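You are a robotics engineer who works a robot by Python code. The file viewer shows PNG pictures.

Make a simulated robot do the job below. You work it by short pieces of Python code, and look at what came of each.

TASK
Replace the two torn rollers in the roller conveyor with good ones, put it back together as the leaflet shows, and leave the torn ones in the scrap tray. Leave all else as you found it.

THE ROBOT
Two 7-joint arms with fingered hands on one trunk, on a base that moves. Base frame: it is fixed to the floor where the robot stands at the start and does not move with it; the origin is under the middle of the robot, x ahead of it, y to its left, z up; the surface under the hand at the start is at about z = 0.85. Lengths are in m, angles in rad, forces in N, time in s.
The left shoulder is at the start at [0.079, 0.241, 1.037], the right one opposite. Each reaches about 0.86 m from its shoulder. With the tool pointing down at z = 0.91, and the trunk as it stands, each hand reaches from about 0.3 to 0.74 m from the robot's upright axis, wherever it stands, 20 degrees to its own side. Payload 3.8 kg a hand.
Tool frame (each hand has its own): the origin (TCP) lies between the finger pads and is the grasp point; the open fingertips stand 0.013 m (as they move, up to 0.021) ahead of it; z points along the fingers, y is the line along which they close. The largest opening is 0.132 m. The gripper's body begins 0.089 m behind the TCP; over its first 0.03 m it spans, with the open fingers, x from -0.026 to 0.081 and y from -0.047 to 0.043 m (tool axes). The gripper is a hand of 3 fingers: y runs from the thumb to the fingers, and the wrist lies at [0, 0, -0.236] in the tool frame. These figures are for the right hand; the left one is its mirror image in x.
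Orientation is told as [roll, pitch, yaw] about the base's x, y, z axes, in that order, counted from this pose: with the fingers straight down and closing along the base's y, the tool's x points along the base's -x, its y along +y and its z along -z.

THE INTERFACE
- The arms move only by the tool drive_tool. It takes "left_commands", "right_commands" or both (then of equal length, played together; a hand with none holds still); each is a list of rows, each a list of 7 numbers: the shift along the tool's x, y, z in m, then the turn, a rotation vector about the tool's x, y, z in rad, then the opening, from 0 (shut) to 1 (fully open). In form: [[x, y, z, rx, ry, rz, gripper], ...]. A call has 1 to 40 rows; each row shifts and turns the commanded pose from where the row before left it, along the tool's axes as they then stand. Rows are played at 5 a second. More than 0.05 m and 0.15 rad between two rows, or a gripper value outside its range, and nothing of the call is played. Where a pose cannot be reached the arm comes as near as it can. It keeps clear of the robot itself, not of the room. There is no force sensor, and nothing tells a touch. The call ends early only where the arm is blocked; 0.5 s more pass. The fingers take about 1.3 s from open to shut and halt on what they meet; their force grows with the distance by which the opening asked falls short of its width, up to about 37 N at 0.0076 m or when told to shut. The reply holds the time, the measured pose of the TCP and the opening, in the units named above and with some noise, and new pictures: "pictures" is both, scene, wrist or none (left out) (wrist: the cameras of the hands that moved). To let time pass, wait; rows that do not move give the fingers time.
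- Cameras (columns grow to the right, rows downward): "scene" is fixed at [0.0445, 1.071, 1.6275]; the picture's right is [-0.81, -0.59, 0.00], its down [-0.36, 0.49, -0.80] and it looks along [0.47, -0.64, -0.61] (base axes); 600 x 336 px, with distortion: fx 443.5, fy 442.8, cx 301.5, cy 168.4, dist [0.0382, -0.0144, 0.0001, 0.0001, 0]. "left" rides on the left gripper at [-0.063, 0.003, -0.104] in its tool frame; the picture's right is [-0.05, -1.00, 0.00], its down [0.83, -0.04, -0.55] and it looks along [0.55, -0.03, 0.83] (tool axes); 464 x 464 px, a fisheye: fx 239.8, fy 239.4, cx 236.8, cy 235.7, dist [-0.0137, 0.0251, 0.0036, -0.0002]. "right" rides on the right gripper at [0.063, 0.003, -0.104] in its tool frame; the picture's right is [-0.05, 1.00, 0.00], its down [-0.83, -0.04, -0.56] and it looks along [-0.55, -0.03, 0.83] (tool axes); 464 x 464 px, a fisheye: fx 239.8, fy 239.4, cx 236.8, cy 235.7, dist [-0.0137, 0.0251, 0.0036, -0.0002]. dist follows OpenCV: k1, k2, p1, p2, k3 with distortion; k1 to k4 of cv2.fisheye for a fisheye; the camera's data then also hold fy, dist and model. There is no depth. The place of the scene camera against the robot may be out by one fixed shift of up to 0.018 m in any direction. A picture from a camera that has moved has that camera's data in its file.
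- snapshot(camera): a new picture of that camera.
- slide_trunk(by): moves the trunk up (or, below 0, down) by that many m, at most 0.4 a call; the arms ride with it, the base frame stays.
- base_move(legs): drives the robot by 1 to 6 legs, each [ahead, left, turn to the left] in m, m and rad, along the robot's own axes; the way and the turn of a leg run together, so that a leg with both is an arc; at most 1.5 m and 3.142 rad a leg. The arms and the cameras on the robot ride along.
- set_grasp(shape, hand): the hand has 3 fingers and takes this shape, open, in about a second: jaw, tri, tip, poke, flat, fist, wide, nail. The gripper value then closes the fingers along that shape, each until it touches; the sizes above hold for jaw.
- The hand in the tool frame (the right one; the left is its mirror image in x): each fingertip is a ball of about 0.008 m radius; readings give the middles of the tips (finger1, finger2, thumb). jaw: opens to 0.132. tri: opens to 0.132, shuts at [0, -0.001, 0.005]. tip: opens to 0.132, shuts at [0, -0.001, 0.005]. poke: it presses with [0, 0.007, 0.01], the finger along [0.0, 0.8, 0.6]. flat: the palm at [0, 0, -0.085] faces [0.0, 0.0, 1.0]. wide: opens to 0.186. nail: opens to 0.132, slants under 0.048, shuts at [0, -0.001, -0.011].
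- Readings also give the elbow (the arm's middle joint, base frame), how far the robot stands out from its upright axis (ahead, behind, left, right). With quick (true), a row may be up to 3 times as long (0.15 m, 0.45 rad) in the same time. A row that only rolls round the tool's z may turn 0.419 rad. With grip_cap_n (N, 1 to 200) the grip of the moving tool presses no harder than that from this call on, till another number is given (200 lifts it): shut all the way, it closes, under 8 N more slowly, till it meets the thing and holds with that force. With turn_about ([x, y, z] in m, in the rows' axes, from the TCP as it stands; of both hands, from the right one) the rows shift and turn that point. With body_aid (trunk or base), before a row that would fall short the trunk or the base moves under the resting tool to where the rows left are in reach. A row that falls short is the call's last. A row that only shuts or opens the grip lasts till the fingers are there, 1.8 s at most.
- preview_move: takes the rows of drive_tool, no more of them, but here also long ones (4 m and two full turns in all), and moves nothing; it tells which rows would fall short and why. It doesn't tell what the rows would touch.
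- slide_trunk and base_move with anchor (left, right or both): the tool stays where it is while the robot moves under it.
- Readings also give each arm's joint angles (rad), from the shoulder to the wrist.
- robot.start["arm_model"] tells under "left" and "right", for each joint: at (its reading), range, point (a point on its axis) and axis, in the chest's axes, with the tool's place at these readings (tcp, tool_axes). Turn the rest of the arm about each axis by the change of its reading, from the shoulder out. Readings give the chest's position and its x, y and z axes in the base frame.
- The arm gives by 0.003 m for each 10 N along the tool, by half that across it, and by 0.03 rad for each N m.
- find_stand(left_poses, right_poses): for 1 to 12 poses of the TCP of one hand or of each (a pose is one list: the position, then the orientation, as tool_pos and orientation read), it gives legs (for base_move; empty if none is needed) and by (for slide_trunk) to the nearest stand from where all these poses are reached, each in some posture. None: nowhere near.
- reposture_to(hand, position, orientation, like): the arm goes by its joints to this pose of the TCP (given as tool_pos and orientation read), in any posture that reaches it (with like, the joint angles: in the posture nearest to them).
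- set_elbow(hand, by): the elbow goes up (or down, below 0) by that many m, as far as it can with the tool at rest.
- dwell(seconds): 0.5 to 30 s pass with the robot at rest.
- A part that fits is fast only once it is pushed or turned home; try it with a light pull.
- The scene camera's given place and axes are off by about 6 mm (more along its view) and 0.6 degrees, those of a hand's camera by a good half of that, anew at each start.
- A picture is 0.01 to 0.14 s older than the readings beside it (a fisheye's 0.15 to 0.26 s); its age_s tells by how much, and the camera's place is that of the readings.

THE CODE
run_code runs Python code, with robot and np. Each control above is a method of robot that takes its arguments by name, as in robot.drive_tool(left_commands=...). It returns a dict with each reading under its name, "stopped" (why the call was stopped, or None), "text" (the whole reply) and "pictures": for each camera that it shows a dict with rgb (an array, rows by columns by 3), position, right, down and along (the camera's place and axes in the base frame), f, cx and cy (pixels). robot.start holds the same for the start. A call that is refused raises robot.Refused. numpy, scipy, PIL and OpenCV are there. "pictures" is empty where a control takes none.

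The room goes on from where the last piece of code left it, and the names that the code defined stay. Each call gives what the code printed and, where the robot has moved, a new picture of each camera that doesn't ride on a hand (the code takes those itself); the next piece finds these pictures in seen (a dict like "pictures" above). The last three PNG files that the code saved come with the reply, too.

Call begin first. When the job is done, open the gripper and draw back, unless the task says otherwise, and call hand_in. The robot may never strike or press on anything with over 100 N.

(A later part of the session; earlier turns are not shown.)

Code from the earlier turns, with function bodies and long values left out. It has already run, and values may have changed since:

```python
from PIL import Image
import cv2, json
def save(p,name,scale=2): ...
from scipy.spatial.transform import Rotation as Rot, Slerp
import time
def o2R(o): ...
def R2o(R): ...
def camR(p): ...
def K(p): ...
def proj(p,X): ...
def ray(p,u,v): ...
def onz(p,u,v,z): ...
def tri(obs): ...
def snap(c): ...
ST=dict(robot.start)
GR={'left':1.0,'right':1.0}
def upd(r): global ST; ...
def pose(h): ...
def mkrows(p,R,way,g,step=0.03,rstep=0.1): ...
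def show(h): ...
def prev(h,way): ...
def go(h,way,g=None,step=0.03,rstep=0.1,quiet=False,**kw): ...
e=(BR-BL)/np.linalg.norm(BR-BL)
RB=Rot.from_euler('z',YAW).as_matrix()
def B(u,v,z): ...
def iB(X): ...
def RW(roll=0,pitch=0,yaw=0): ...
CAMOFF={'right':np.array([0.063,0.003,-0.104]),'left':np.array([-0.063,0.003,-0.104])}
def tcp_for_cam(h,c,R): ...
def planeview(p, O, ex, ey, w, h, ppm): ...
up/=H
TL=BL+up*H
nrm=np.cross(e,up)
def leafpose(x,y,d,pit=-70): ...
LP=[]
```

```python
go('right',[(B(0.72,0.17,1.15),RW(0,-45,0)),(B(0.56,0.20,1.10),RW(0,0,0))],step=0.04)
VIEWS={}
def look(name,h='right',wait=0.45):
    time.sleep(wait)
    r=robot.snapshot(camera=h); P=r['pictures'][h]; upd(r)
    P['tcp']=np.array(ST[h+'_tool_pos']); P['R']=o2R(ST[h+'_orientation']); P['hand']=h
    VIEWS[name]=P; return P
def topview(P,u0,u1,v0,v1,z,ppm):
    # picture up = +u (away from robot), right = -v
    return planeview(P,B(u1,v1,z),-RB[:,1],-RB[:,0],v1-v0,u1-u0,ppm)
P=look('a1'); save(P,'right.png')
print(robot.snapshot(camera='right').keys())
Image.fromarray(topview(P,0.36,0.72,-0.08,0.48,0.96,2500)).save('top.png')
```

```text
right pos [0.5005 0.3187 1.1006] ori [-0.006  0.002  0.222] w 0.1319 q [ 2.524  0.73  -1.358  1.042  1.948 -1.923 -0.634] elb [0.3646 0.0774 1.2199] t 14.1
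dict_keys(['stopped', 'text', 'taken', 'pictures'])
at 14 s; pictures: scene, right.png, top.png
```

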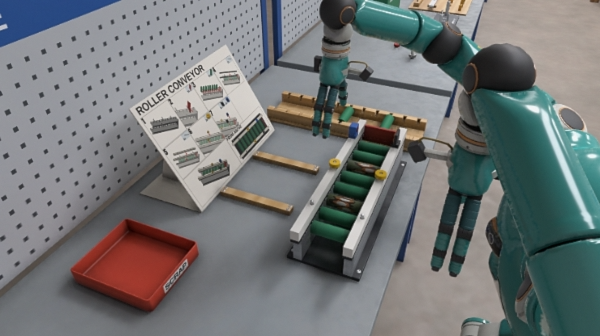

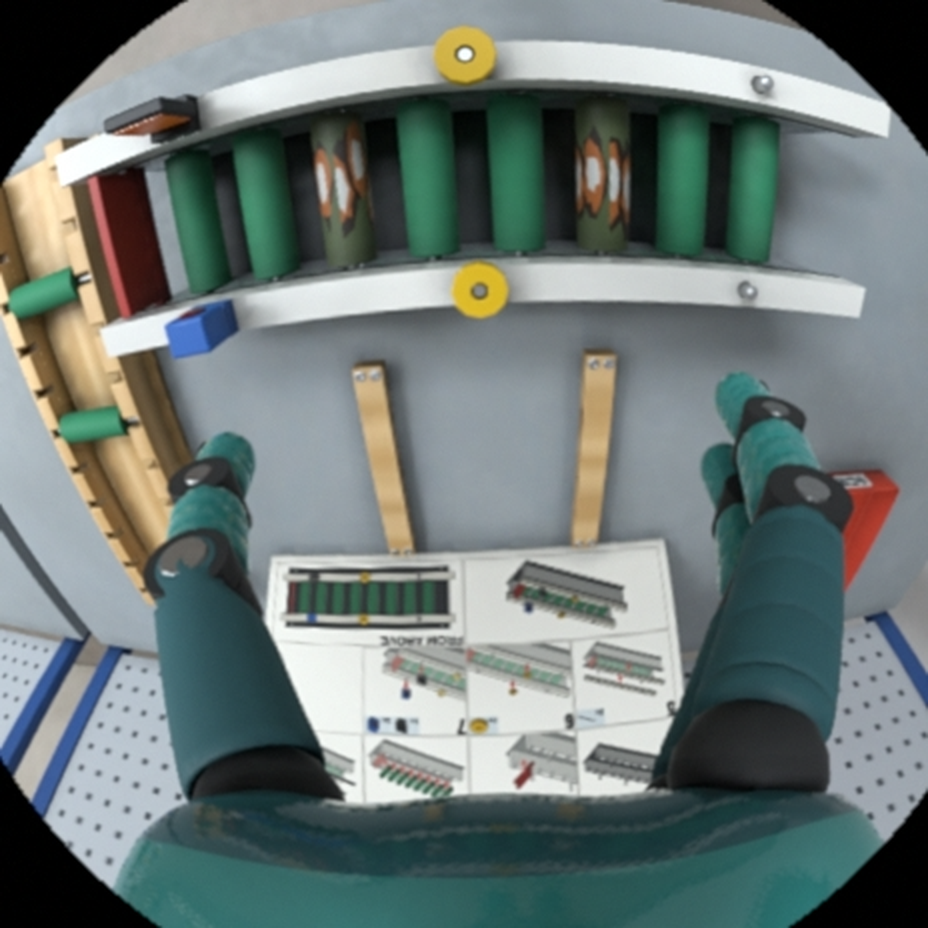

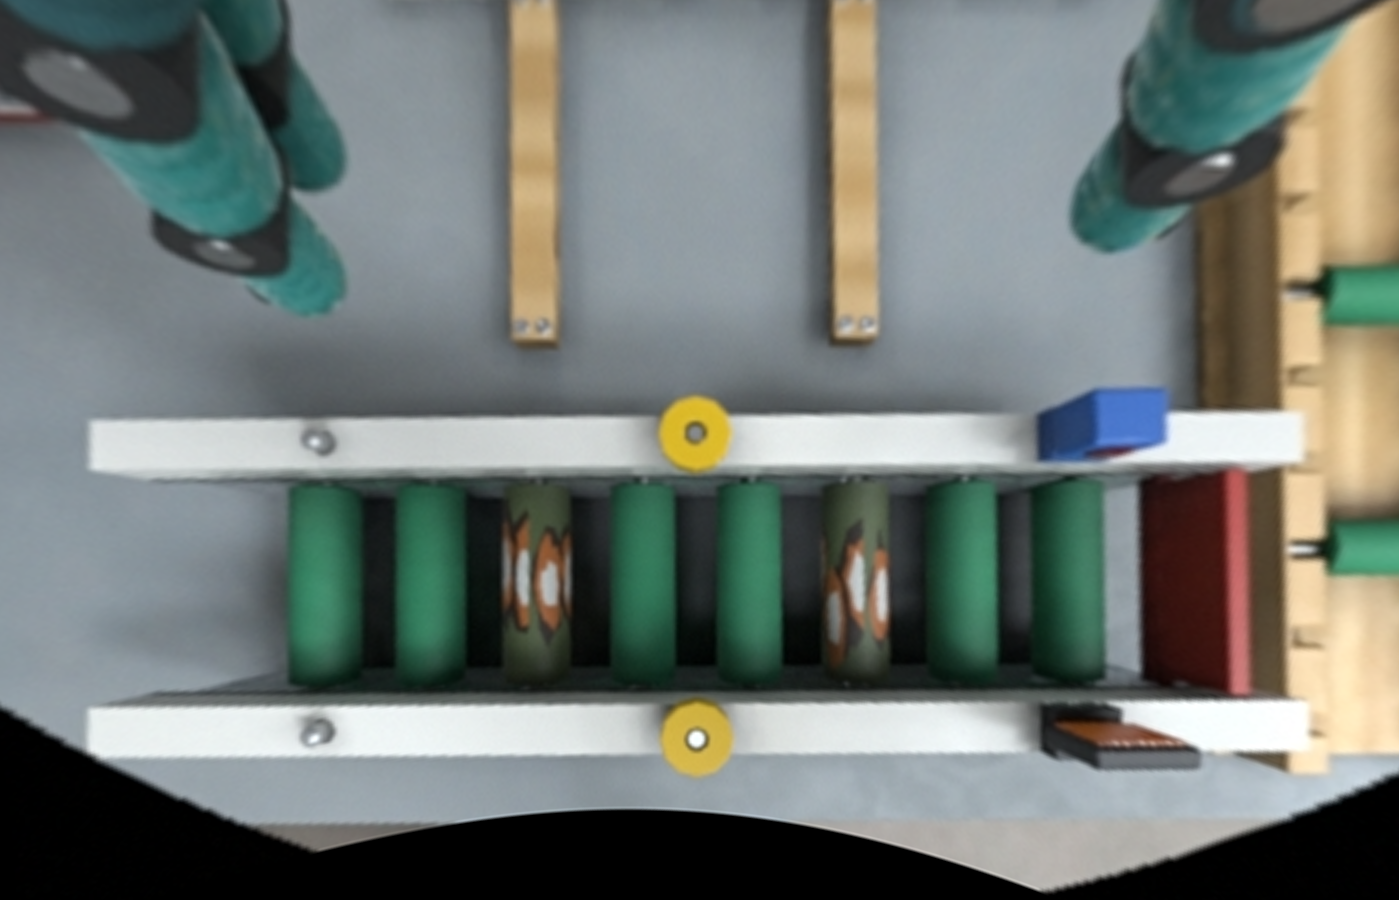

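```python
vs={'a2':(B(0.47,0.20,1.07),RW(0,0,0)),
    'a3':(B(0.49,0.18,1.07),RW(0,0,90)),
    'a4':(B(0.49,0.03,1.08),RW(0,0,90)),
    'a5':(B(0.49,0.05,1.08),RW(0,0,0)),
    'a6':(B(0.49,0.08,1.08),RW(0,0,-90)),
    'a7':(B(0.49,0.22,1.07),RW(0,0,-90))}
prev('right',list(vs.values()))
for i in range(3):
    r=robot.dwell(seconds=0.5); print(r['right_tool_pos'],r['right_orientation'])
```

```text
every row is in reach
right fingertips at the last pose, as now bent (base frame): [[0.5, 0.352, 1.064], [0.505, 0.329, 1.064], [0.357, 0.308, 1.064]]
[0.5006, 0.3189, 1.1008] [-0.004, 0.002, 0.222]
[0.5006, 0.319, 1.1006] [-0.004, 0.002, 0.222]
[0.5006, 0.319, 1.1006] [-0.004, 0.002, 0.222]
at 16 s; pictures: scene
```

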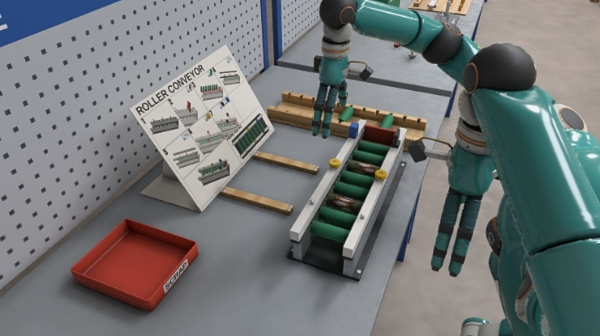

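```python
def look(name,h='right',wait=0.5):
    upd(robot.dwell(seconds=wait))
    r=robot.snapshot(camera=h); P=r['pictures'][h]
    P['tcp']=np.array(ST[h+'_tool_pos']); P['R']=o2R(ST[h+'_orientation']); P['hand']=h
    P['tips']=np.array(ST[h+'_fingertips'])
    VIEWS[name]=P; return P
for n,w in vs.items():
    go('right',[w],step=0.04,rstep=0.14); look(n)
def mosaic(ims,cols,name):
    h=max(i.shape[0] for i in ims); w=max(i.shape[1] for i in ims); rows=(len(ims)+cols-1)//cols
    M=np.zeros((rows*h,cols*w,3),np.uint8)
    for k,i in enumerate(ims): M[(k//cols)*h:(k//cols)*h+i.shape[0],(k%cols)*w:(k%cols)*w+i.shape[1]]=i
    Image.fromarray(M).save(name)
def big(P,s=2): return cv2.resize(P['rgb'],None,fx=s,fy=s,interpolation=cv2.INTER_CUBIC)
mosaic([big(VIEWS[n]) for n in ['a2','a3']],2,'m1.png')
mosaic([big(VIEWS[n]) for n in ['a4','a5']],2,'m2.png')
mosaic([big(VIEWS[n]) for n in ['a6','a7']],2,'m3.png')
```

```text
right pos [0.4132 0.2991 1.0702] ori [ 0.003 -0.006  0.225] w 0.1319 q [ 2.522  0.927 -1.356  1.576  2.08  -1.778 -0.311] elb [0.3628 0.0134 1.2298] t 16.7
right pos [0.4391 0.2857 1.0681] ori [-0.002 -0.001  1.792] w 0.1319 q [ 2.456  0.935 -1.292  1.515  2.016 -1.84  -1.943] elb [0.3725 0.0086 1.2117] t 20.0
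right pos [0.4706 0.1363 1.079 ] ori [ 0.    -0.003  1.791] w 0.1319 q [ 2.449  1.316 -1.346  1.627  2.03  -1.899 -2.208] elb [ 0.3311 -0.1069  1.2089] t 21.7
right pos [0.4697 0.1576 1.0812] ori [0.004 0.002 0.22 ] w 0.1319 q [ 2.583  1.272 -1.538  1.609  2.096 -1.813 -0.644] elb [ 0.329  -0.0944  1.2298] t 24.9
right pos [0.4582 0.1868 1.08  ] ori [-0.001  0.    -1.347] w 0.1319 q [ 2.756  1.197 -1.77   1.609  2.196 -1.698  0.925] elb [ 0.3179 -0.074   1.261 ] t 28.3
right pos [0.4313 0.3207 1.0714] ori [ 0.003 -0.001 -1.345] w 0.1319 q [ 2.726  0.85  -1.705  1.442  2.239 -1.623  1.093] elb [0.3343 0.0394 1.271 ] t 30.1
at 31 s; pictures: scene, m1.png, m2.png, m3.png
```

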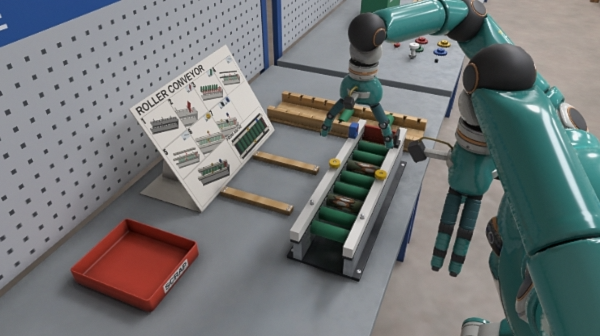

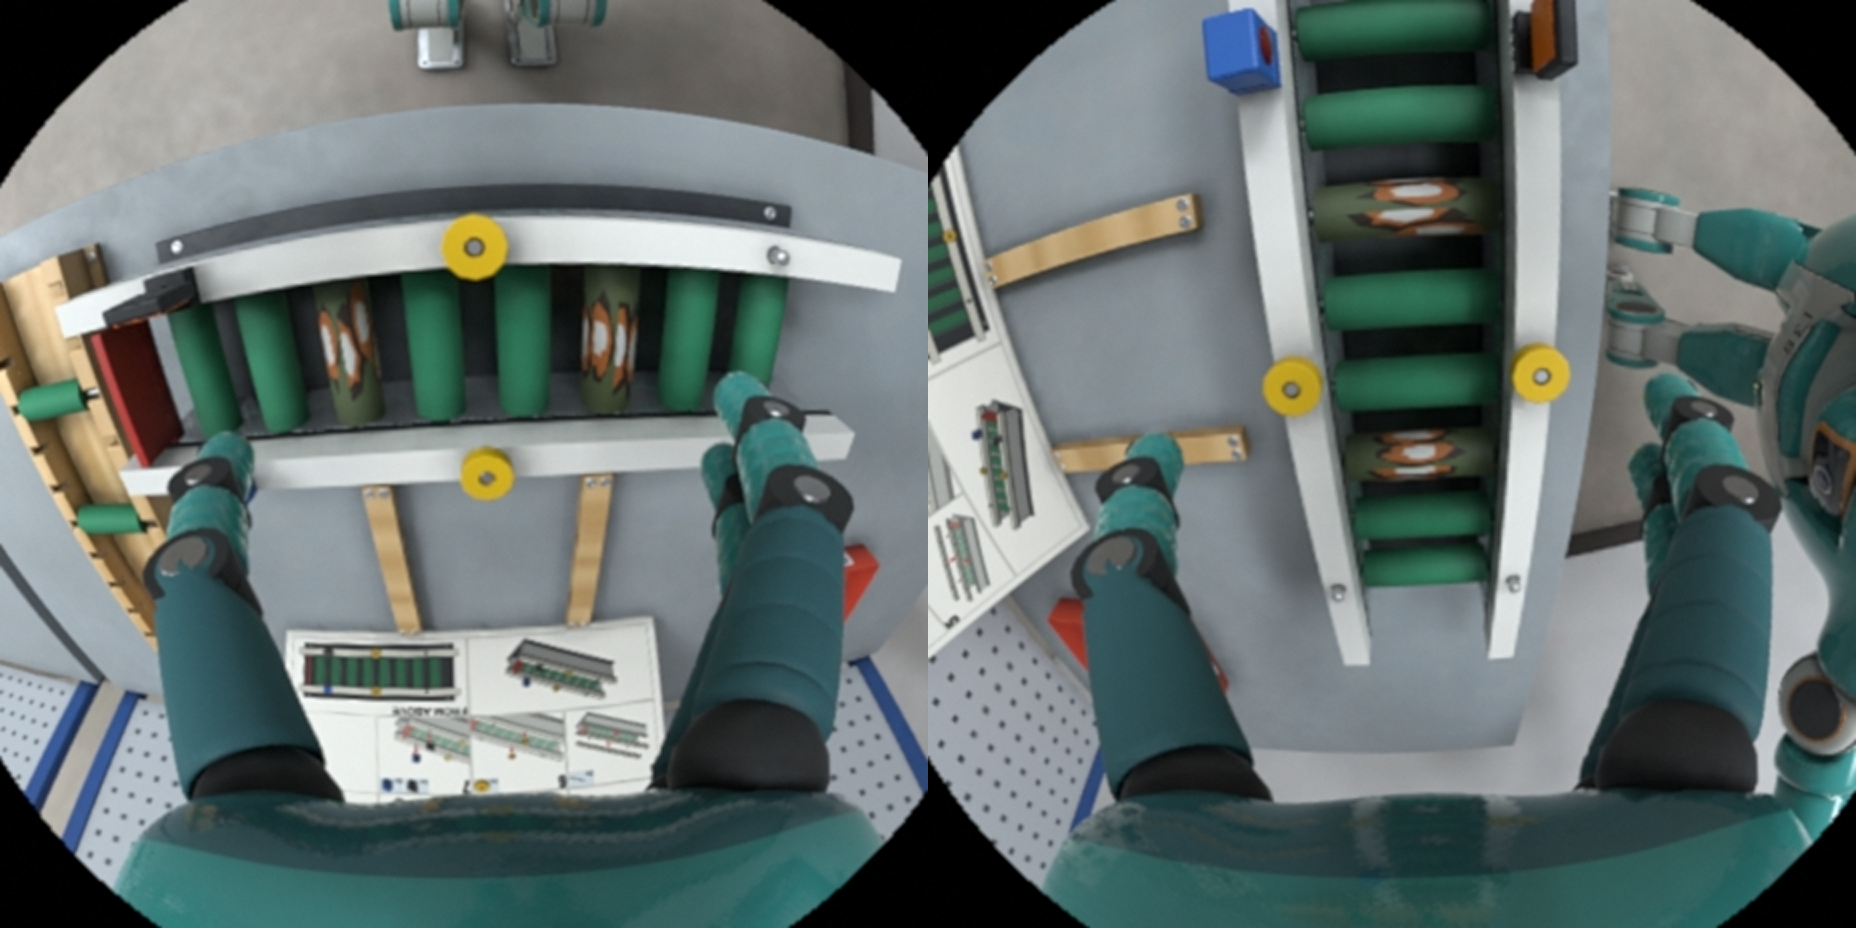

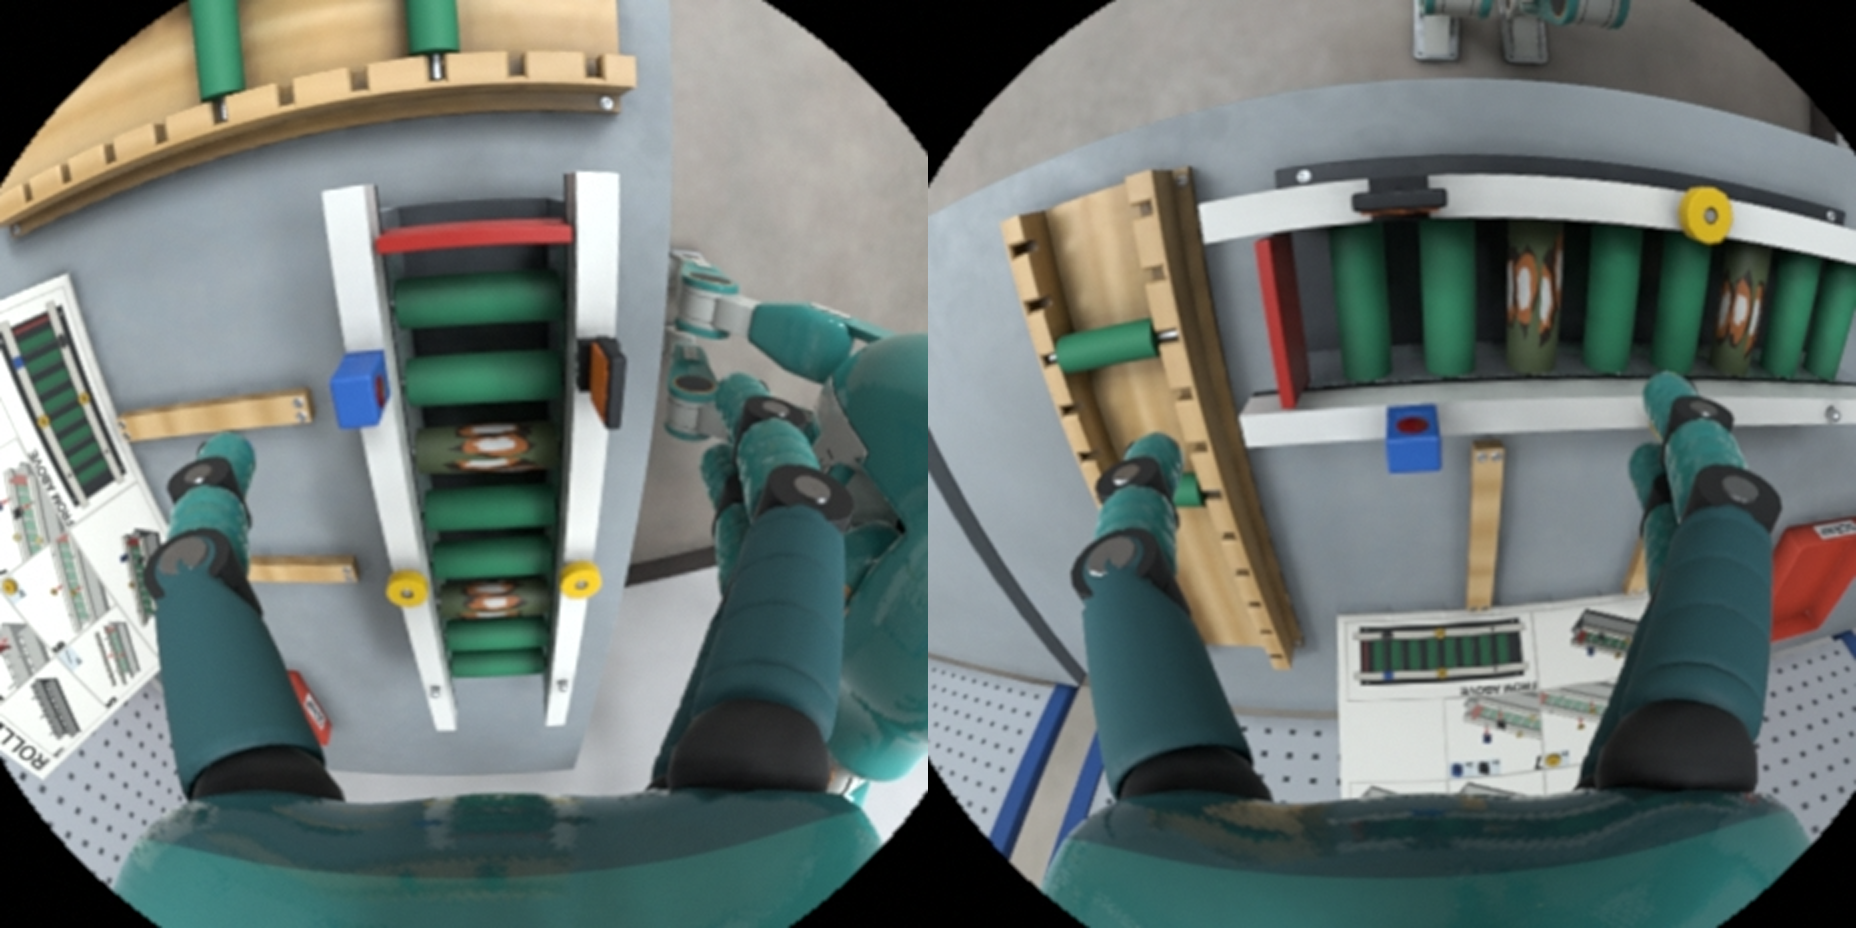

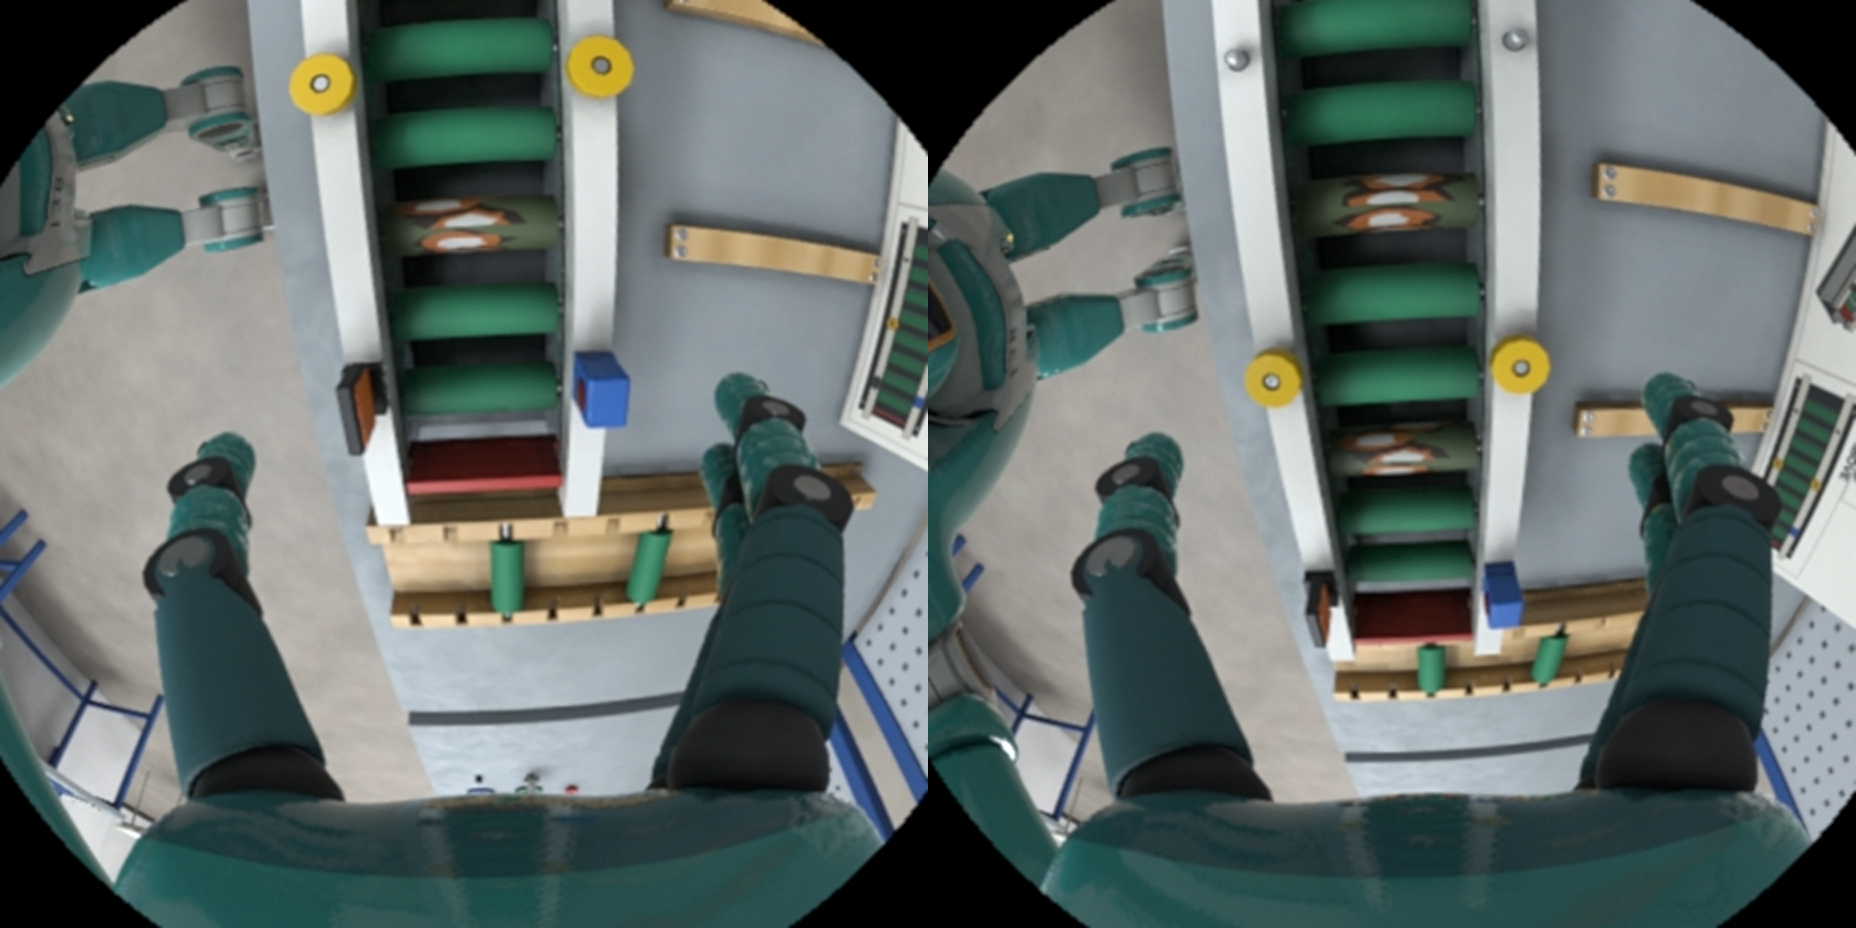

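```python
from scipy.optimize import least_squares
o=928
OBS={
'a1':dict(KN=(465,54),KF=(480,291),BRa=(361,376),BRb=(377,374),BLa=(594,363),BLb=(608,363),NLo=(889,106),NLi=(888,137),FLi=(864,287),FLo=(860,317),NRo=(56,157),NRi=(62,186),FRi=(101,328),FRo=(107,357)),
'a2':dict(KN=(474,247),KF=(487,478),SR=(177,246),SL=(770,213),NLo=(901,261),NLi=(895,292),NRo=(56,304),NRi=(66,338),BRa=(370,494),BRb=(385,493),BLa=(591,483),BLb=(605,482)),
'a3':dict(KF=(1292-o,390),KN=(1542-o,376),BRa=(1182-o,205),BRb=(1185-o,222),BLa=(1235-o,441),BLb=(1237-o,454),FLo=(1345-o,665),FLi=(1370-o,664),NLi=(1489-o,659),NLo=(1513-o,657)),
'a4':dict(KF=(407,593),KN=(581,584),FRo=(323,190),FRi=(372,184),NRi=(576,173),NRo=(619,172),BRa=(299,402),BRb=(301,416),FLo=(436,730),FLi=(456,729),NLi=(546,726),NLo=(565,724)),
'a5':dict(KN=(1711-o,216),SR=(1304-o,176),SL=(1831-o,215),NRo=(1199-o,204),NRi=(1205-o,243),BRa=(1481-o,458),BRb=(1496-o,457),FRo=(1246-o,447)),
'a6':dict(KN=(321,84),KF=(601,65),BRb=(681,235),BRa=(681,250),NRo=(380,525),NRi=(409,524),FRi=(566,517),FRo=(597,515)),
'a7':dict(KN=(1272-o,381),KF=(1521-o,368),BLb=(1610-o,174),BLa=(1610-o,189),BRb=(1589-o,415),BRa=(1588-o,428))}
CAL={'right':np.zeros(6),'left':np.zeros(6)}
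def corr(P,c=None):
    if c is None: c=CAL[P['hand']]
    Q=dict(P); Rc=camR(P)
    Q['position']=P['position']+P['R']@c[:3]
    Rn=Rc@Rot.from_rotvec(c[3:6]).as_matrix()
    Q['right'],Q['down'],Q['along']=Rn.T
    return Q
def px(U): return (np.array(U,float)+0.5)/2-0.5
def ba(OBS,hand='right',verbose=True):
    names=sorted({k for v in OBS.values() for k in v})
    X0=[]
    for n in names:
        X0.append(tri([(VIEWS[v],*px(OBS[v][n])) for v in OBS if n in OBS[v]])[0])
    def res(x):
        out=[]; X=x[6:].reshape(-1,3)
        for v in OBS:
            Q=corr(VIEWS[v],x[:6]); ks=list(OBS[v])
            out+=list((proj(Q,X[[names.index(k) for k in ks]])-np.array([px(OBS[v][k]) for k in ks])).ravel())
        return np.array(out+list(x[:3]/0.004*0.4)+list(x[3:6]/0.007*0.4))
    x0=np.r_[np.zeros(6),np.ravel(X0)]
    s=least_squares(res,x0,loss='soft_l1',f_scale=0.5,x_scale=0.001)
    print('rms before',np.sqrt(np.mean(res(x0)[:-6]**2)),'after',np.sqrt(np.mean(res(s.x)[:-6]**2)))
    C=np.linalg.inv(s.jac.T@s.jac)*0.35**2
    print('cal',s.x[:6],'sd',np.sqrt(np.diag(C))[:6])
    PT={n:iB(X) for n,X in zip(names,s.x[6:].reshape(-1,3))}
    for n in names: print(n,PT[n])
    return s.x[:6],PT
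CAL['right'],PT=ba(OBS)
for v in OBS: P=VIEWS[v]; print(v,P['R'].T@(P['position']-P['tcp']))
```

```text
rms before 0.9859665001129208 after 0.5810388196563593
cal [ 0.0018 -0.0026 -0.0016 -0.0065  0.0033  0.005 ] sd [0.0004 0.0004 0.0037 0.0012 0.0012 0.001 ]
BLa [0.6267 0.2852 0.8704]
BLb [0.6262 0.2957 0.8721]
BRa [0.629  0.1063 0.8683]
BRb [0.6291 0.1184 0.8679]
FLi [0.5329 0.4443 0.9604]
FLo [0.5538 0.4476 0.9594]
FRi [ 0.534  -0.0416  0.9603]
FRo [ 0.5549 -0.0422  0.9614]
KF [0.5443 0.2009 0.975 ]
KN [0.4293 0.2004 0.9746]
NLi [0.4376 0.4442 0.962 ]
NLo [0.4187 0.442  0.9631]
NRi [ 0.4405 -0.0418  0.9611]
NRo [ 0.4204 -0.0431  0.9592]
SL [0.4088 0.4098 0.8633]
SR [ 0.4111 -0.0088  0.8617]
a1 [ 0.0639  0.0022 -0.1038]
a2 [ 0.0636  0.0028 -0.1054]
a3 [ 0.0645  0.004  -0.105 ]
a4 [ 0.0629  0.0031 -0.1048]
a5 [ 0.0654  0.0034 -0.1034]
a6 [ 0.0623  0.0034 -0.1024]
a7 [ 0.0626  0.0031 -0.1033]
at 31 s; pictures: none, as the robot has not moved
```

```python
Rm=[]
for v in OBS:
    P=VIEWS[v]; Rm.append(P['R'].T@camR(P))
Rmean=Rot.from_matrix(Rm).mean().as_matrix()
for v,M in zip(OBS,Rm): print(v,Rot.from_matrix(M@Rmean.T).as_rotvec(), VIEWS[v]['R'].T@(VIEWS[v]['position']-VIEWS[v]['tcp'])-CAMOFF['right'])
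print(Rmean)
Vbak=dict(VIEWS)
for v in OBS:
    Q=dict(VIEWS[v]); Q['position']=Q['tcp']+Q['R']@CAMOFF['right']; Q['right'],Q['down'],Q['along']=(Q['R']@Rmean).T; VIEWS[v]=Q
c2,PT2=ba(OBS)
VIEWS.update(Vbak)
for i in range(4):
    r=robot.dwell(seconds=1.0); s=robot.snapshot(camera='right')['pictures']['right']; print(r['right_tool_pos'],r['right_orientation'],s['position'],s['along'],r['right_joint angles'])
```

```text
a1 [-0.0012 -0.0015  0.001 ] [ 0.0009 -0.0008  0.0002]
a2 [0.0012 0.002  0.0005] [ 0.0006 -0.0002 -0.0014]
a3 [ 0.0024 -0.0027  0.0008] [ 0.0015  0.001  -0.001 ]
a4 [-0.0023  0.0001 -0.0006] [-0.0001  0.0001 -0.0008]
a5 [ 0.0007 -0.0002 -0.    ] [0.0024 0.0004 0.0006]
a6 [-0.0002  0.0003 -0.0013] [-0.0007  0.0004  0.0016]
a7 [-0.0005  0.0021 -0.0004] [-0.0004  0.0001  0.0007]
[[-0.0513 -0.8307 -0.5543]
 [ 0.9987 -0.0431 -0.028 ]
 [-0.0006 -0.5551  0.8318]]
rms before 0.9883832982619614 after 0.6357639165841789
cal [ 0.0034 -0.0016 -0.0022 -0.0101  0.0023 -0.0011] sd [0.0004 0.0004 0.0039 0.0012 0.0012 0.0011]
BLa [0.6265 0.2861 0.8706]
BLb [0.6258 0.2966 0.8725]
BRa [0.6298 0.1072 0.8684]
BRb [0.6298 0.119  0.8686]
FLi [0.5313 0.4429 0.962 ]
FLo [0.552  0.4462 0.9611]
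FRi [ 0.5355 -0.0425  0.9606]
FRo [ 0.5561 -0.0426  0.9622]
KF [0.5443 0.2018 0.9752]
KN [0.4291 0.2006 0.9748]
NLi [0.4363 0.4428 0.9627]
NLo [0.4175 0.4407 0.9636]
NRi [ 0.4416 -0.0426  0.962 ]
NRo [ 0.4215 -0.044   0.9597]
SL [0.4086 0.4095 0.8626]
SR [ 0.413  -0.0103  0.8592]
[0.4318, 0.3214, 1.0711] [0.004, -0.001, -1.345] [0.4204 0.3831 1.1742] [ 0.1005 -0.545  -0.8323] [2.726, 0.848, -1.703, 1.442, 2.239, -1.623, 1.093]
[0.4318, 0.3214, 1.0711] [0.004, -0.001, -1.345] [0.4204 0.3831 1.1742] [ 0.1005 -0.545  -0.8323] [2.726, 0.85, -1.703, 1.442, 2.239, -1.623, 1.093]
[0.4318, 0.3214, 1.0711] [0.004, -0.001, -1.345] [0.4205 0.3831 1.1742] [ 0.1005 -0.545  -0.8323] [2.726, 0.85, -1.703, 1.442, 2.239, -1.623, 1.093]
[0.4318, 0.3214, 1.0711] [0.004, -0.001, -1.345] [0.4205 0.3831 1.1742] [ 0.1005 -0.545  -0.8323] [2.726, 0.85, -1.703, 1.442, 2.239, -1.623, 1.093]
at 35 s; pictures: scene
```

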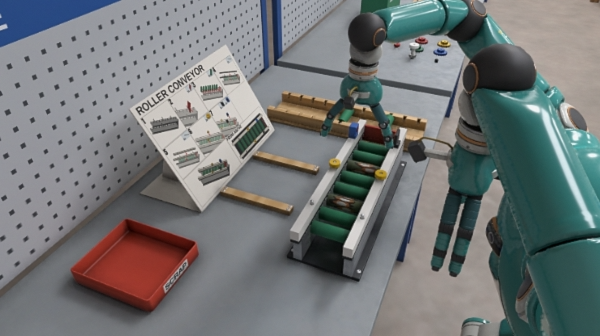

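```python
CMD={h:list(pose(h)) for h in ['left','right']}
LOG={'left':[],'right':[]}
def resid(h):
    p,R=pose(h); return iB(p-CMD[h][0]), iB(Rot.from_matrix(R@CMD[h][1].T).as_rotvec())
def show(h):
    dp,dr=resid(h); p,R=pose(h)
    print(h,'uvz',iB(p),'res mm',np.round(dp*1000,1),'mrad',np.round(dr*1000,0),'w',ST[h+'_gripper_width'],'q',np.round(ST[h+'_joint angles'],2),'t',ST['clock'])
def apply(h,rows):
    p,R=CMD[h]
    for r in rows:
        p=p+R@np.array(r[:3]); R=R@Rot.from_rotvec(r[3:6]).as_matrix()
    CMD[h]=[p,R]
def prev(h,way):
    p,R=CMD[h]; rows=mkrows(p,R,way,GR[h],0.2,0.5)
    r=robot.preview_move(**{h+'_commands':rows}); print(r['text'].split('\n')[0]); return r
class Halt(Exception): pass
def go(h,way,g=None,step=0.03,rstep=0.1,quiet=False,**kw):
    if g is not None: GR[h]=g
    p,R=CMD[h]; rows=mkrows(p,R,way,GR[h],step,rstep)
    for i in range(0,len(rows),40):
        r=upd(robot.drive_tool(**{h+'_commands':rows[i:i+40]},pictures='none',**kw))
        apply(h,rows[i:i+40])
        if r['stopped']:
            print(r['text']); show(h); raise Halt(r['stopped'])
    LOG[h].append(np.r_[iB(CMD[h][0]),np.r_[resid(h)]])
    if not quiet: show(h)
    if np.linalg.norm(resid(h)[0])>0.008:
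        print(r['text']); raise Halt('large residual')
    return r
def resync(h): CMD[h]=list(pose(h))
wl=[(B(0.40,0.56,1.12),RW(0,0,45)),(B(0.487,0.55,1.05),RW(0,30,90)),(B(0.487,0.52,0.94),RW(0,40,90))]
prev('left',wl)
prev('right',[(B(0.49,0.0,1.12),RW(0,0,-90))])
```

```text
every row is in reach
every row is in reach
at 35 s; pictures: scene
```

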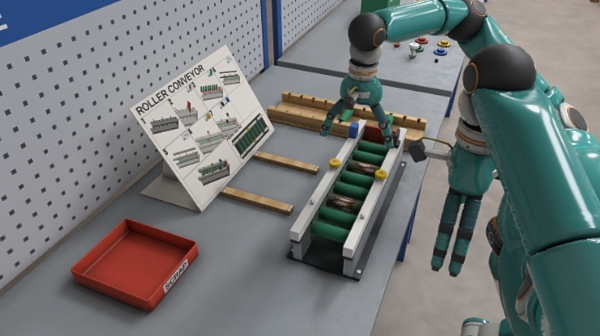

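```python
go('right',[(B(0.49,0.1,1.10),RW(0,0,-90)),(B(0.55,-0.12,1.04),RW(0,0,-90))],step=0.04)
look('r1')
go('left',wl[:2],step=0.04,rstep=0.14); look('l1','left')
go('left',wl[2:],step=0.03); look('l2','left')
def pinview(P,target,fov=60,n=900,upv=(0,0,1)):
    P=corr(P) if 'hand' in P else P
    d=np.array(target)-P['position']; D=np.linalg.norm(d); d/=D
    ex=np.cross(d,upv); ex/=np.linalg.norm(ex); ey=np.cross(d,ex)
    w=2*D*np.tan(np.radians(fov/2))
    return planeview(P,np.array(target)-ex*w/2-ey*w/2,ex,ey,w,w,n/w+1e-6)
save(VIEWS['r1'],'right.png'); save(VIEWS['l2'],'left.png')
Image.fromarray(pinview(VIEWS['l2'],B(0.487,0.443,0.93),60,1100)).save('end.png')
```

```text
right uvz [ 0.5483 -0.1196  1.0407] res mm [-1.7  0.4  0.7] mrad [-1.  1. -2.] w 0.1319 q [ 2.58  1.44 -1.81  1.34  1.98 -1.76  0.4 ] t 37.2
left uvz [0.4889 0.5497 1.0503] res mm [ 1.9 -0.3  0.3] mrad [-2. -0.  4.] w 0.1316 q [ 0.06  2.34  0.46  1.46 -0.37  1.43  0.21] t 40.9
left uvz [0.4885 0.5197 0.9398] res mm [ 1.5 -0.3 -0.2] mrad [ 0. -3. -1.] w 0.1316 q [-0.19  2.27  0.48  1.64 -0.26  1.11  0.02] t 42.6
at 43 s; pictures: scene, right.png, left.png, end.png
```

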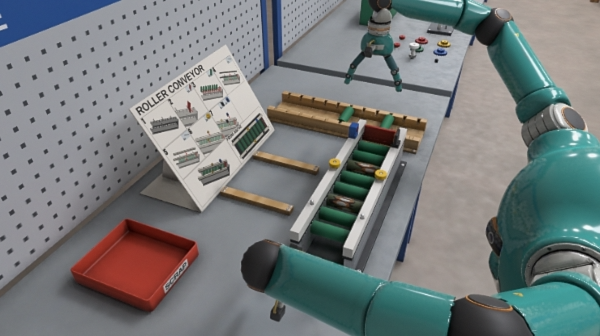

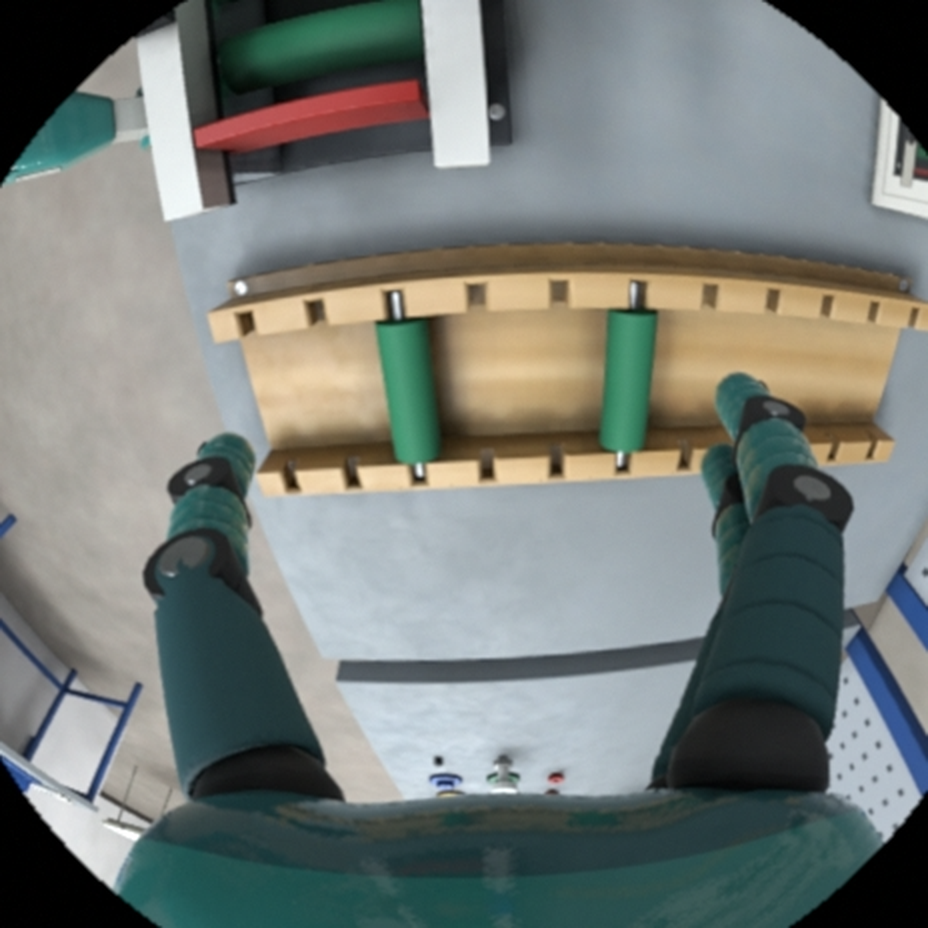

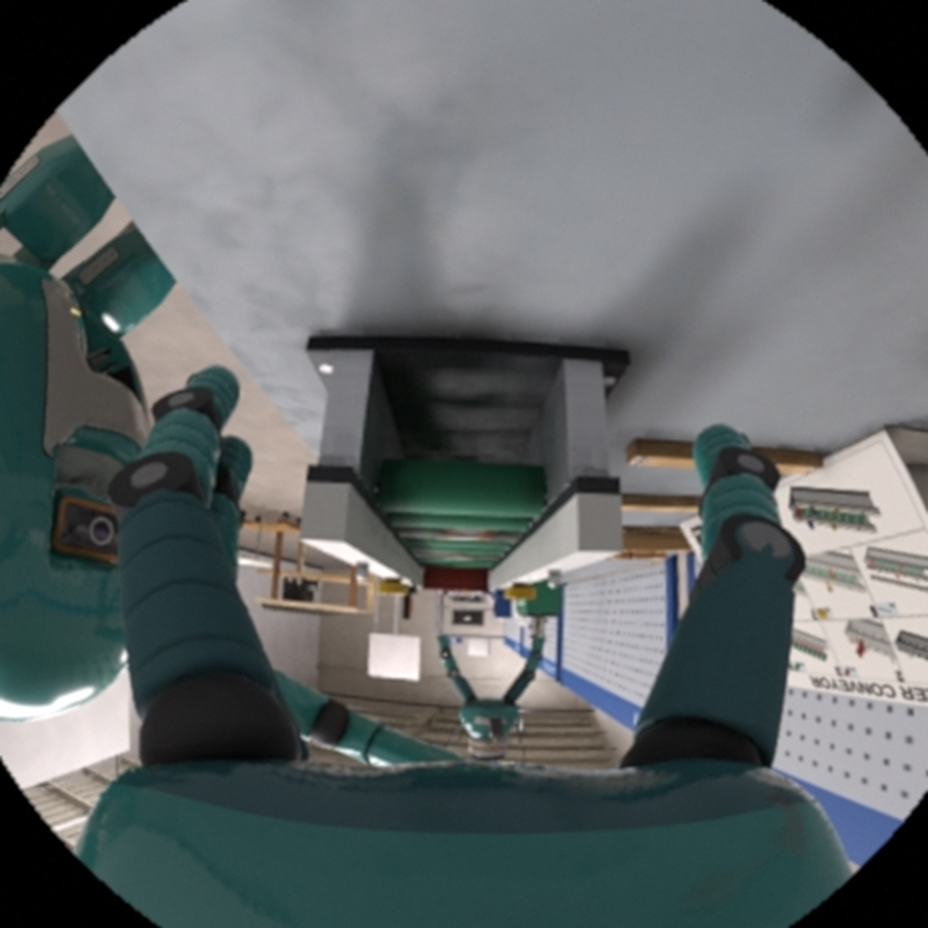

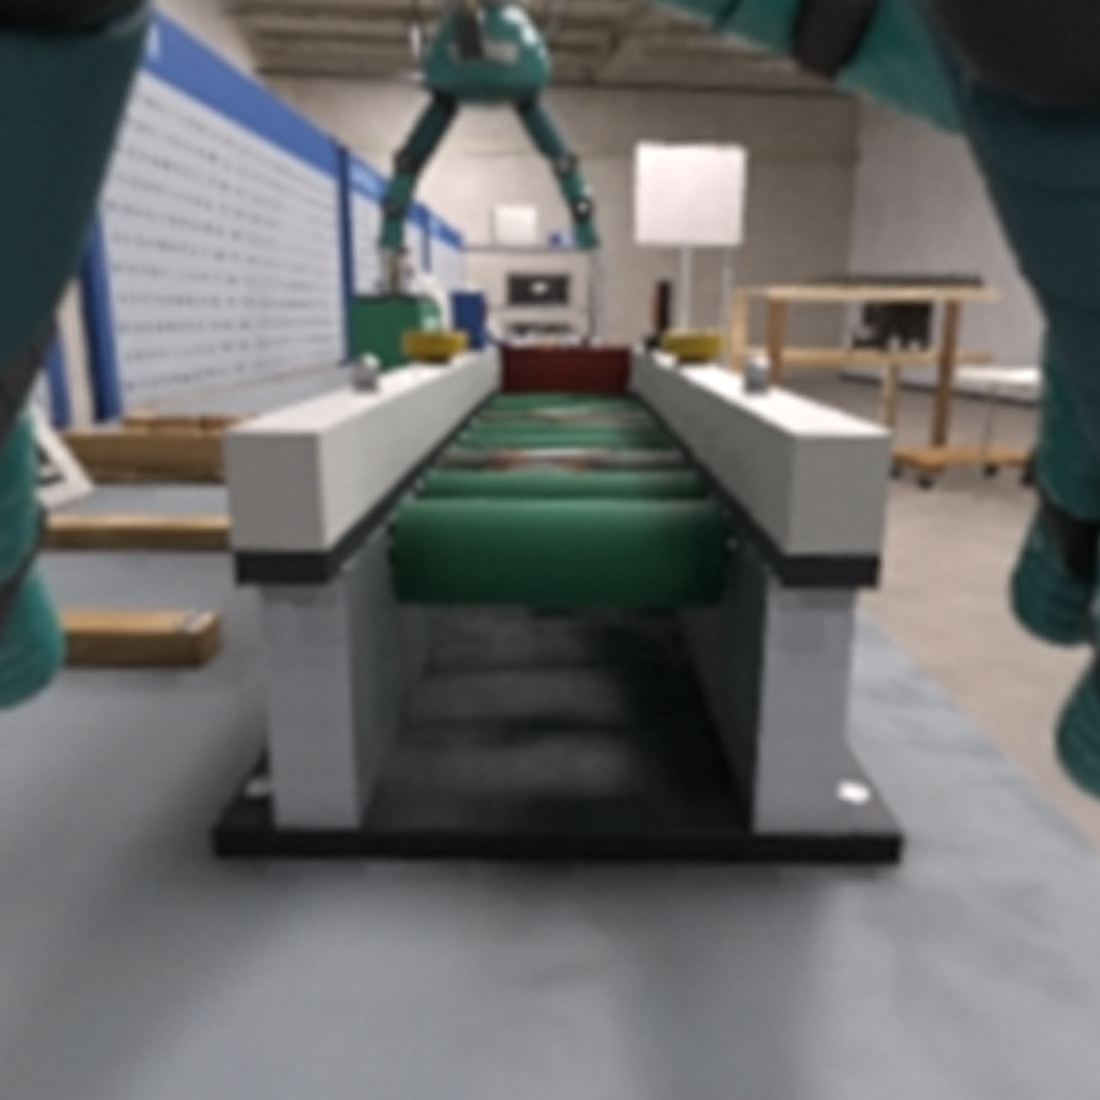

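```python
def PO(p,R): return [float(x) for x in list(p)+list(R2o(R))]
rp=[PO(B(0.429,0.2,0.93),RW(0,0,90)),PO(B(0.429,0.2,1.08),RW(0,0,90)),PO(B(0.544,0.2,1.05),RW(0,0,-90)),PO(B(0.80,0.2,0.87),RW(0,0,90)),PO(B(0.80,0.2,1.0),RW(0,0,-90)),PO(B(0.63,-0.14,0.88),RW(0,0,-90)),PO(B(0.6,-0.30,0.86),RW(0,0,0)),PO(B(0.429,0.05,1.05),RW(0,0,0))]
lp=[PO(B(0.487,0.27,0.92),RW(0,0,0)),PO(B(0.85,0.57,0.88),RW(0,-20,0))]
print(robot.find_stand(right_poses=rp)['text'])
print(robot.find_stand(left_poses=lp,right_poses=rp)['text'])
P=corr(VIEWS['r1'])
for n,U in dict(benchcornerFar=(340,662),rackN=(216,341),rackN2=(264,496),rackF=(890,460)).items(): print(n,iB(onz(P,*px(U),0.853 if 'bench' in n else 0.895)))
P=corr(VIEWS['a6'])
for U in [(275,230),(300,330),(250,50)]: print(iB(onz(P,*px(U),0.853)))
print(ST['stands out'],ST['robot x, y, heading'],iB(ST['chest position']))
```

```text
legs: [[0.15, -0.075, 0.0], [0.0, 0.0, 0.524]]
by: 0.0
legs: None
by: None
benchcornerFar [ 0.3707 -0.5034  0.853 ]
rackN [ 0.3911 -0.1197  0.895 ]
rackN2 [ 0.3906 -0.2346  0.895 ]
rackF [ 0.8875 -0.232   0.895 ]
[0.3504 0.1319 0.853 ]
[0.3566 0.0546 0.853 ]
[0.3476 0.2656 0.853 ]
[0.631, 0.28, 0.559, 0.534] [-0.0565, 0.2536, 0.224] [0.046  0.2563 1.0542]
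at 43 s; pictures: scene
```

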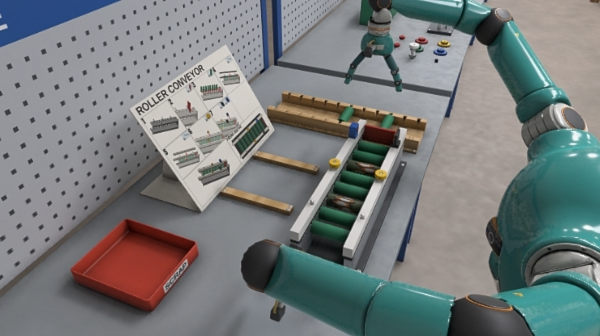

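```python
def onv(P,U,v):
    r=iB(ray(P,*px(U))); c=iB(P['position']); return c+r*(v-c[1])/r[1]
def onu(P,U,u):
    r=iB(ray(P,*px(U))); c=iB(P['position']); return c+r*(u-c[0])/r[0]
P=VIEWS['l2']
for U in [(128,660),(130,560),(145,440),(138,390),(100,310),(60,270),(175,280),(115,195)]: print(U,onv(P,U,0.27))
P=VIEWS['l2']
for U in [(303,540),(348,543),(348,482),(306,481),(308,465),(621,548),(578,550),(578,492),(619,492),(618,478)]: print(U,onv(P,U,0.443))
for U in [(308,338),(308,350),(630,352),(630,362),(328,350),(373,350),(563,360),(602,362)]: print(U,onv(P,U,0.42))
```

```text
(128, 660) [0.1992 0.27   1.0541]
(130, 560) [0.1921 0.27   0.9652]
(145, 440) [0.1849 0.27   0.8524]
(138, 390) [0.1589 0.27   0.7998]
(100, 310) [0.0559 0.27   0.6929]
(60, 270) [-0.063   0.27    0.6134]
(175, 280) [0.1585 0.27   0.6634]
(115, 195) [-0.0292  0.27    0.4795]
(303, 540) [0.4199 0.443  0.9546]
(348, 543) [0.4395 0.443  0.9546]
(348, 482) [0.4372 0.443  0.9288]
(306, 481) [0.4185 0.443  0.9292]
(308, 465) [0.4185 0.443  0.922 ]
(621, 548) [0.5528 0.443  0.9532]
(578, 550) [0.5338 0.443  0.9541]
(578, 492) [0.5343 0.443  0.9294]
(619, 492) [0.5528 0.443  0.9288]
(618, 478) [0.5527 0.443  0.9225]
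(308, 338) [0.3987 0.42   0.8435]
(308, 350) [0.4002 0.42   0.8512]
(630, 352) [0.574  0.42   0.8438]
(630, 362) [0.5732 0.42   0.8502]
(328, 350) [0.4116 0.42   0.8513]
(373, 350) [0.4362 0.42   0.8513]
(563, 360) [0.5355 0.42   0.8526]
(602, 362) [0.557  0.42   0.8519]
at 43 s; pictures: none, as the robot has not moved
```

```python
go('left',[(B(0.487,0.55,1.05),RW(0,30,90)),(B(0.42,0.58,1.10),RW(0,10,90))],step=0.04,rstep=0.14)
go('right',[(B(0.45,-0.10,1.10),RW(0,0,-90))],step=0.04)
r=upd(robot.base_move(legs=[[0.10,0.04,0]])); print(r['text'])
resync('left'); resync('right'); LOG={'left':[],'right':[]}
for n,w in dict(near=[(B(0.429,0.2,1.08),RW(0,0,0)),(B(0.429,0.2,1.06),RW(0,0,90)),(B(0.429,0.2,0.93),RW(0,0,90))],
   b76=[(B(0.76,0.2,0.98),RW(0,0,-90)),(B(0.76,0.2,0.875),RW(0,0,-90))],
   b78=[(B(0.78,0.2,0.95),RW(0,0,-90)),(B(0.78,0.2,0.875),RW(0,0,-90))],
   b80=[(B(0.80,0.2,0.92),RW(0,0,-90)),(B(0.80,0.2,0.875),RW(0,0,-90))],
   park=[(B(0.6,-0.30,1.0),RW(0,0,0)),(B(0.6,-0.30,0.86),RW(0,0,0))],
   tray=[(B(0.6,0.30,1.05),RW(0,0,0)),(B(0.80,0.53,0.9),RW(0,-40,0))]).items():
    print(n); prev('right',w)
```

```text
left uvz [0.4218 0.5803 1.0989] res mm [ 1.8  0.3 -1.1] mrad [ 7. -5.  0.] w 0.1316 q [ 0.45  2.36  0.37  1.62 -0.64  1.65  0.44] t 44.8
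right uvz [ 0.449  -0.098   1.0993] res mm [-1.   2.  -0.7] mrad [-1. -1. -4.] w 0.1319 q [ 2.77  1.62 -1.73  1.66  2.06 -1.94  0.64] t 46.0
clock: 47.5
left_tool_pos: [0.3707, 0.7197, 1.0981]
left_orientation: [-0.003, 0.171, 1.795]
left_gripper_width: 0.1316
left_shape: jaw
left_fingertips: [[-0.0119, 0.0742, 0.005], [0.0116, 0.0739, 0.0043], [0.0004, -0.0752, 0.0032]]
left_joint angles: [0.442, 2.358, 0.365, 1.628, -0.644, 1.648, 0.438]
left_elbow: [0.0733, 0.7931, 1.267]
right_tool_pos: [0.5486, 0.0655, 1.0992]
right_orientation: [-0.001, -0.001, -1.35]
right_gripper_width: 0.1319
right_shape: jaw
right_fingertips: [[0.0126, 0.0734, 0.0048], [-0.0117, 0.0735, 0.0046], [0.0003, -0.075, 0.0035]]
right_joint angles: [2.768, 1.62, -1.728, 1.66, 2.056, -1.943, 0.641]
right_elbow: [0.3495, -0.1261, 1.2145]
trunk travel left (down, up): [-0.355, 0.126]
robot x, y, heading: [0.0333, 0.3099, 0.218]
stands out: [0.532, 0.28, 0.542, 0.566]
chest position: [0.0774, 0.3209, 1.0549]
chest axes: [[0.8558, 0.1931, -0.4799], [-0.2204, 0.9754, -0.0004], [0.468, 0.1061, 0.8773]]
near
every row is in reach
b76
every row is in reach
b78
every row is in reach
b80
right hand would fall short: row 3 (row 3: the arm is stretched; short by 0.006 m and 0.0 rad; another posture of the arm reaches the last pose; with body_aid the robot looks for a place from which the rows are in reach)
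park
every row is in reach
tray
right hand would fall short: row 6 (row 6: the arm is stretched; short by 0.051 m and 0.105 rad; no clear posture reaches the last pose from here; it does with the base 0.071 m ahead and 0.071 to the left; it does with the tool turned by [0.367, -0.297, 0.244] rad about the base axes; with body_aid the robot looks for a place from which the rows are in reach)
at 47 s; pictures: scene
```

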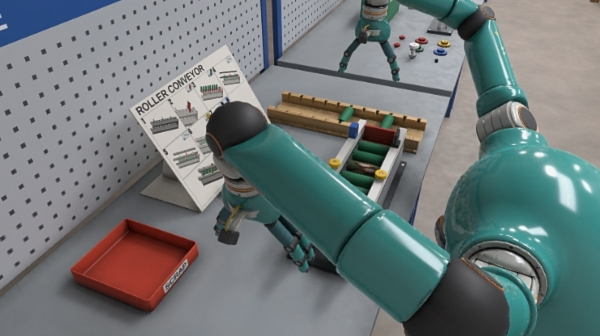

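```python
vs={'b1':[(B(0.487,0.10,1.08),RW(0,0,-90)),(B(0.487,0.13,1.03),RW(0,-35,-90))],
    'b2':[(B(0.50,0.10,1.08),RW(0,0,-45)),(B(0.51,0.05,1.055),RW(0,-20,0))],
    'b3':[(B(0.49,0.0,1.07),RW(0,0,45)),(B(0.487,-0.02,1.05),RW(0,-20,90)),(B(0.487,-0.03,1.0),RW(0,-40,90))]}
prev('right',sum(vs.values(),[]))
for n,w in vs.items():
    go('right',w,step=0.04,rstep=0.14); look(n)
mosaic([big(VIEWS[n]) for n in ['b1','b2']],2,'m1.png')
mosaic([big(VIEWS[n]) for n in ['b3']],1,'m2.png')
mosaic([pinview(VIEWS[n],B(u,0.05,0.975),25,500) for u in (0.429,0.544) for n in vs],3,'m3.png')
```

```text
every row is in reach
right uvz [0.4853 0.1321 1.0309] res mm [-1.7  2.1  0.9] mrad [-1. -4.  3.] w 0.1319 q [ 2.74  0.94 -1.73  1.98  2.13 -1.94  1.44] t 49.9
right uvz [0.5077 0.0514 1.0547] res mm [-2.3  1.4 -0.3] mrad [ 0. -1.  6.] w 0.1319 q [ 2.52  1.68 -1.3   2.27  1.93 -1.66 -0.4 ] t 53.8
right uvz [ 0.4864 -0.0296  1.0007] res mm [-0.6  0.4  0.7] mrad [-2.  2. -3.] w 0.1319 q [ 2.14  2.09 -1.48  1.94  2.53 -1.43 -2.82] t 58.3
at 59 s; pictures: scene, m1.png, m2.png, m3.png
```

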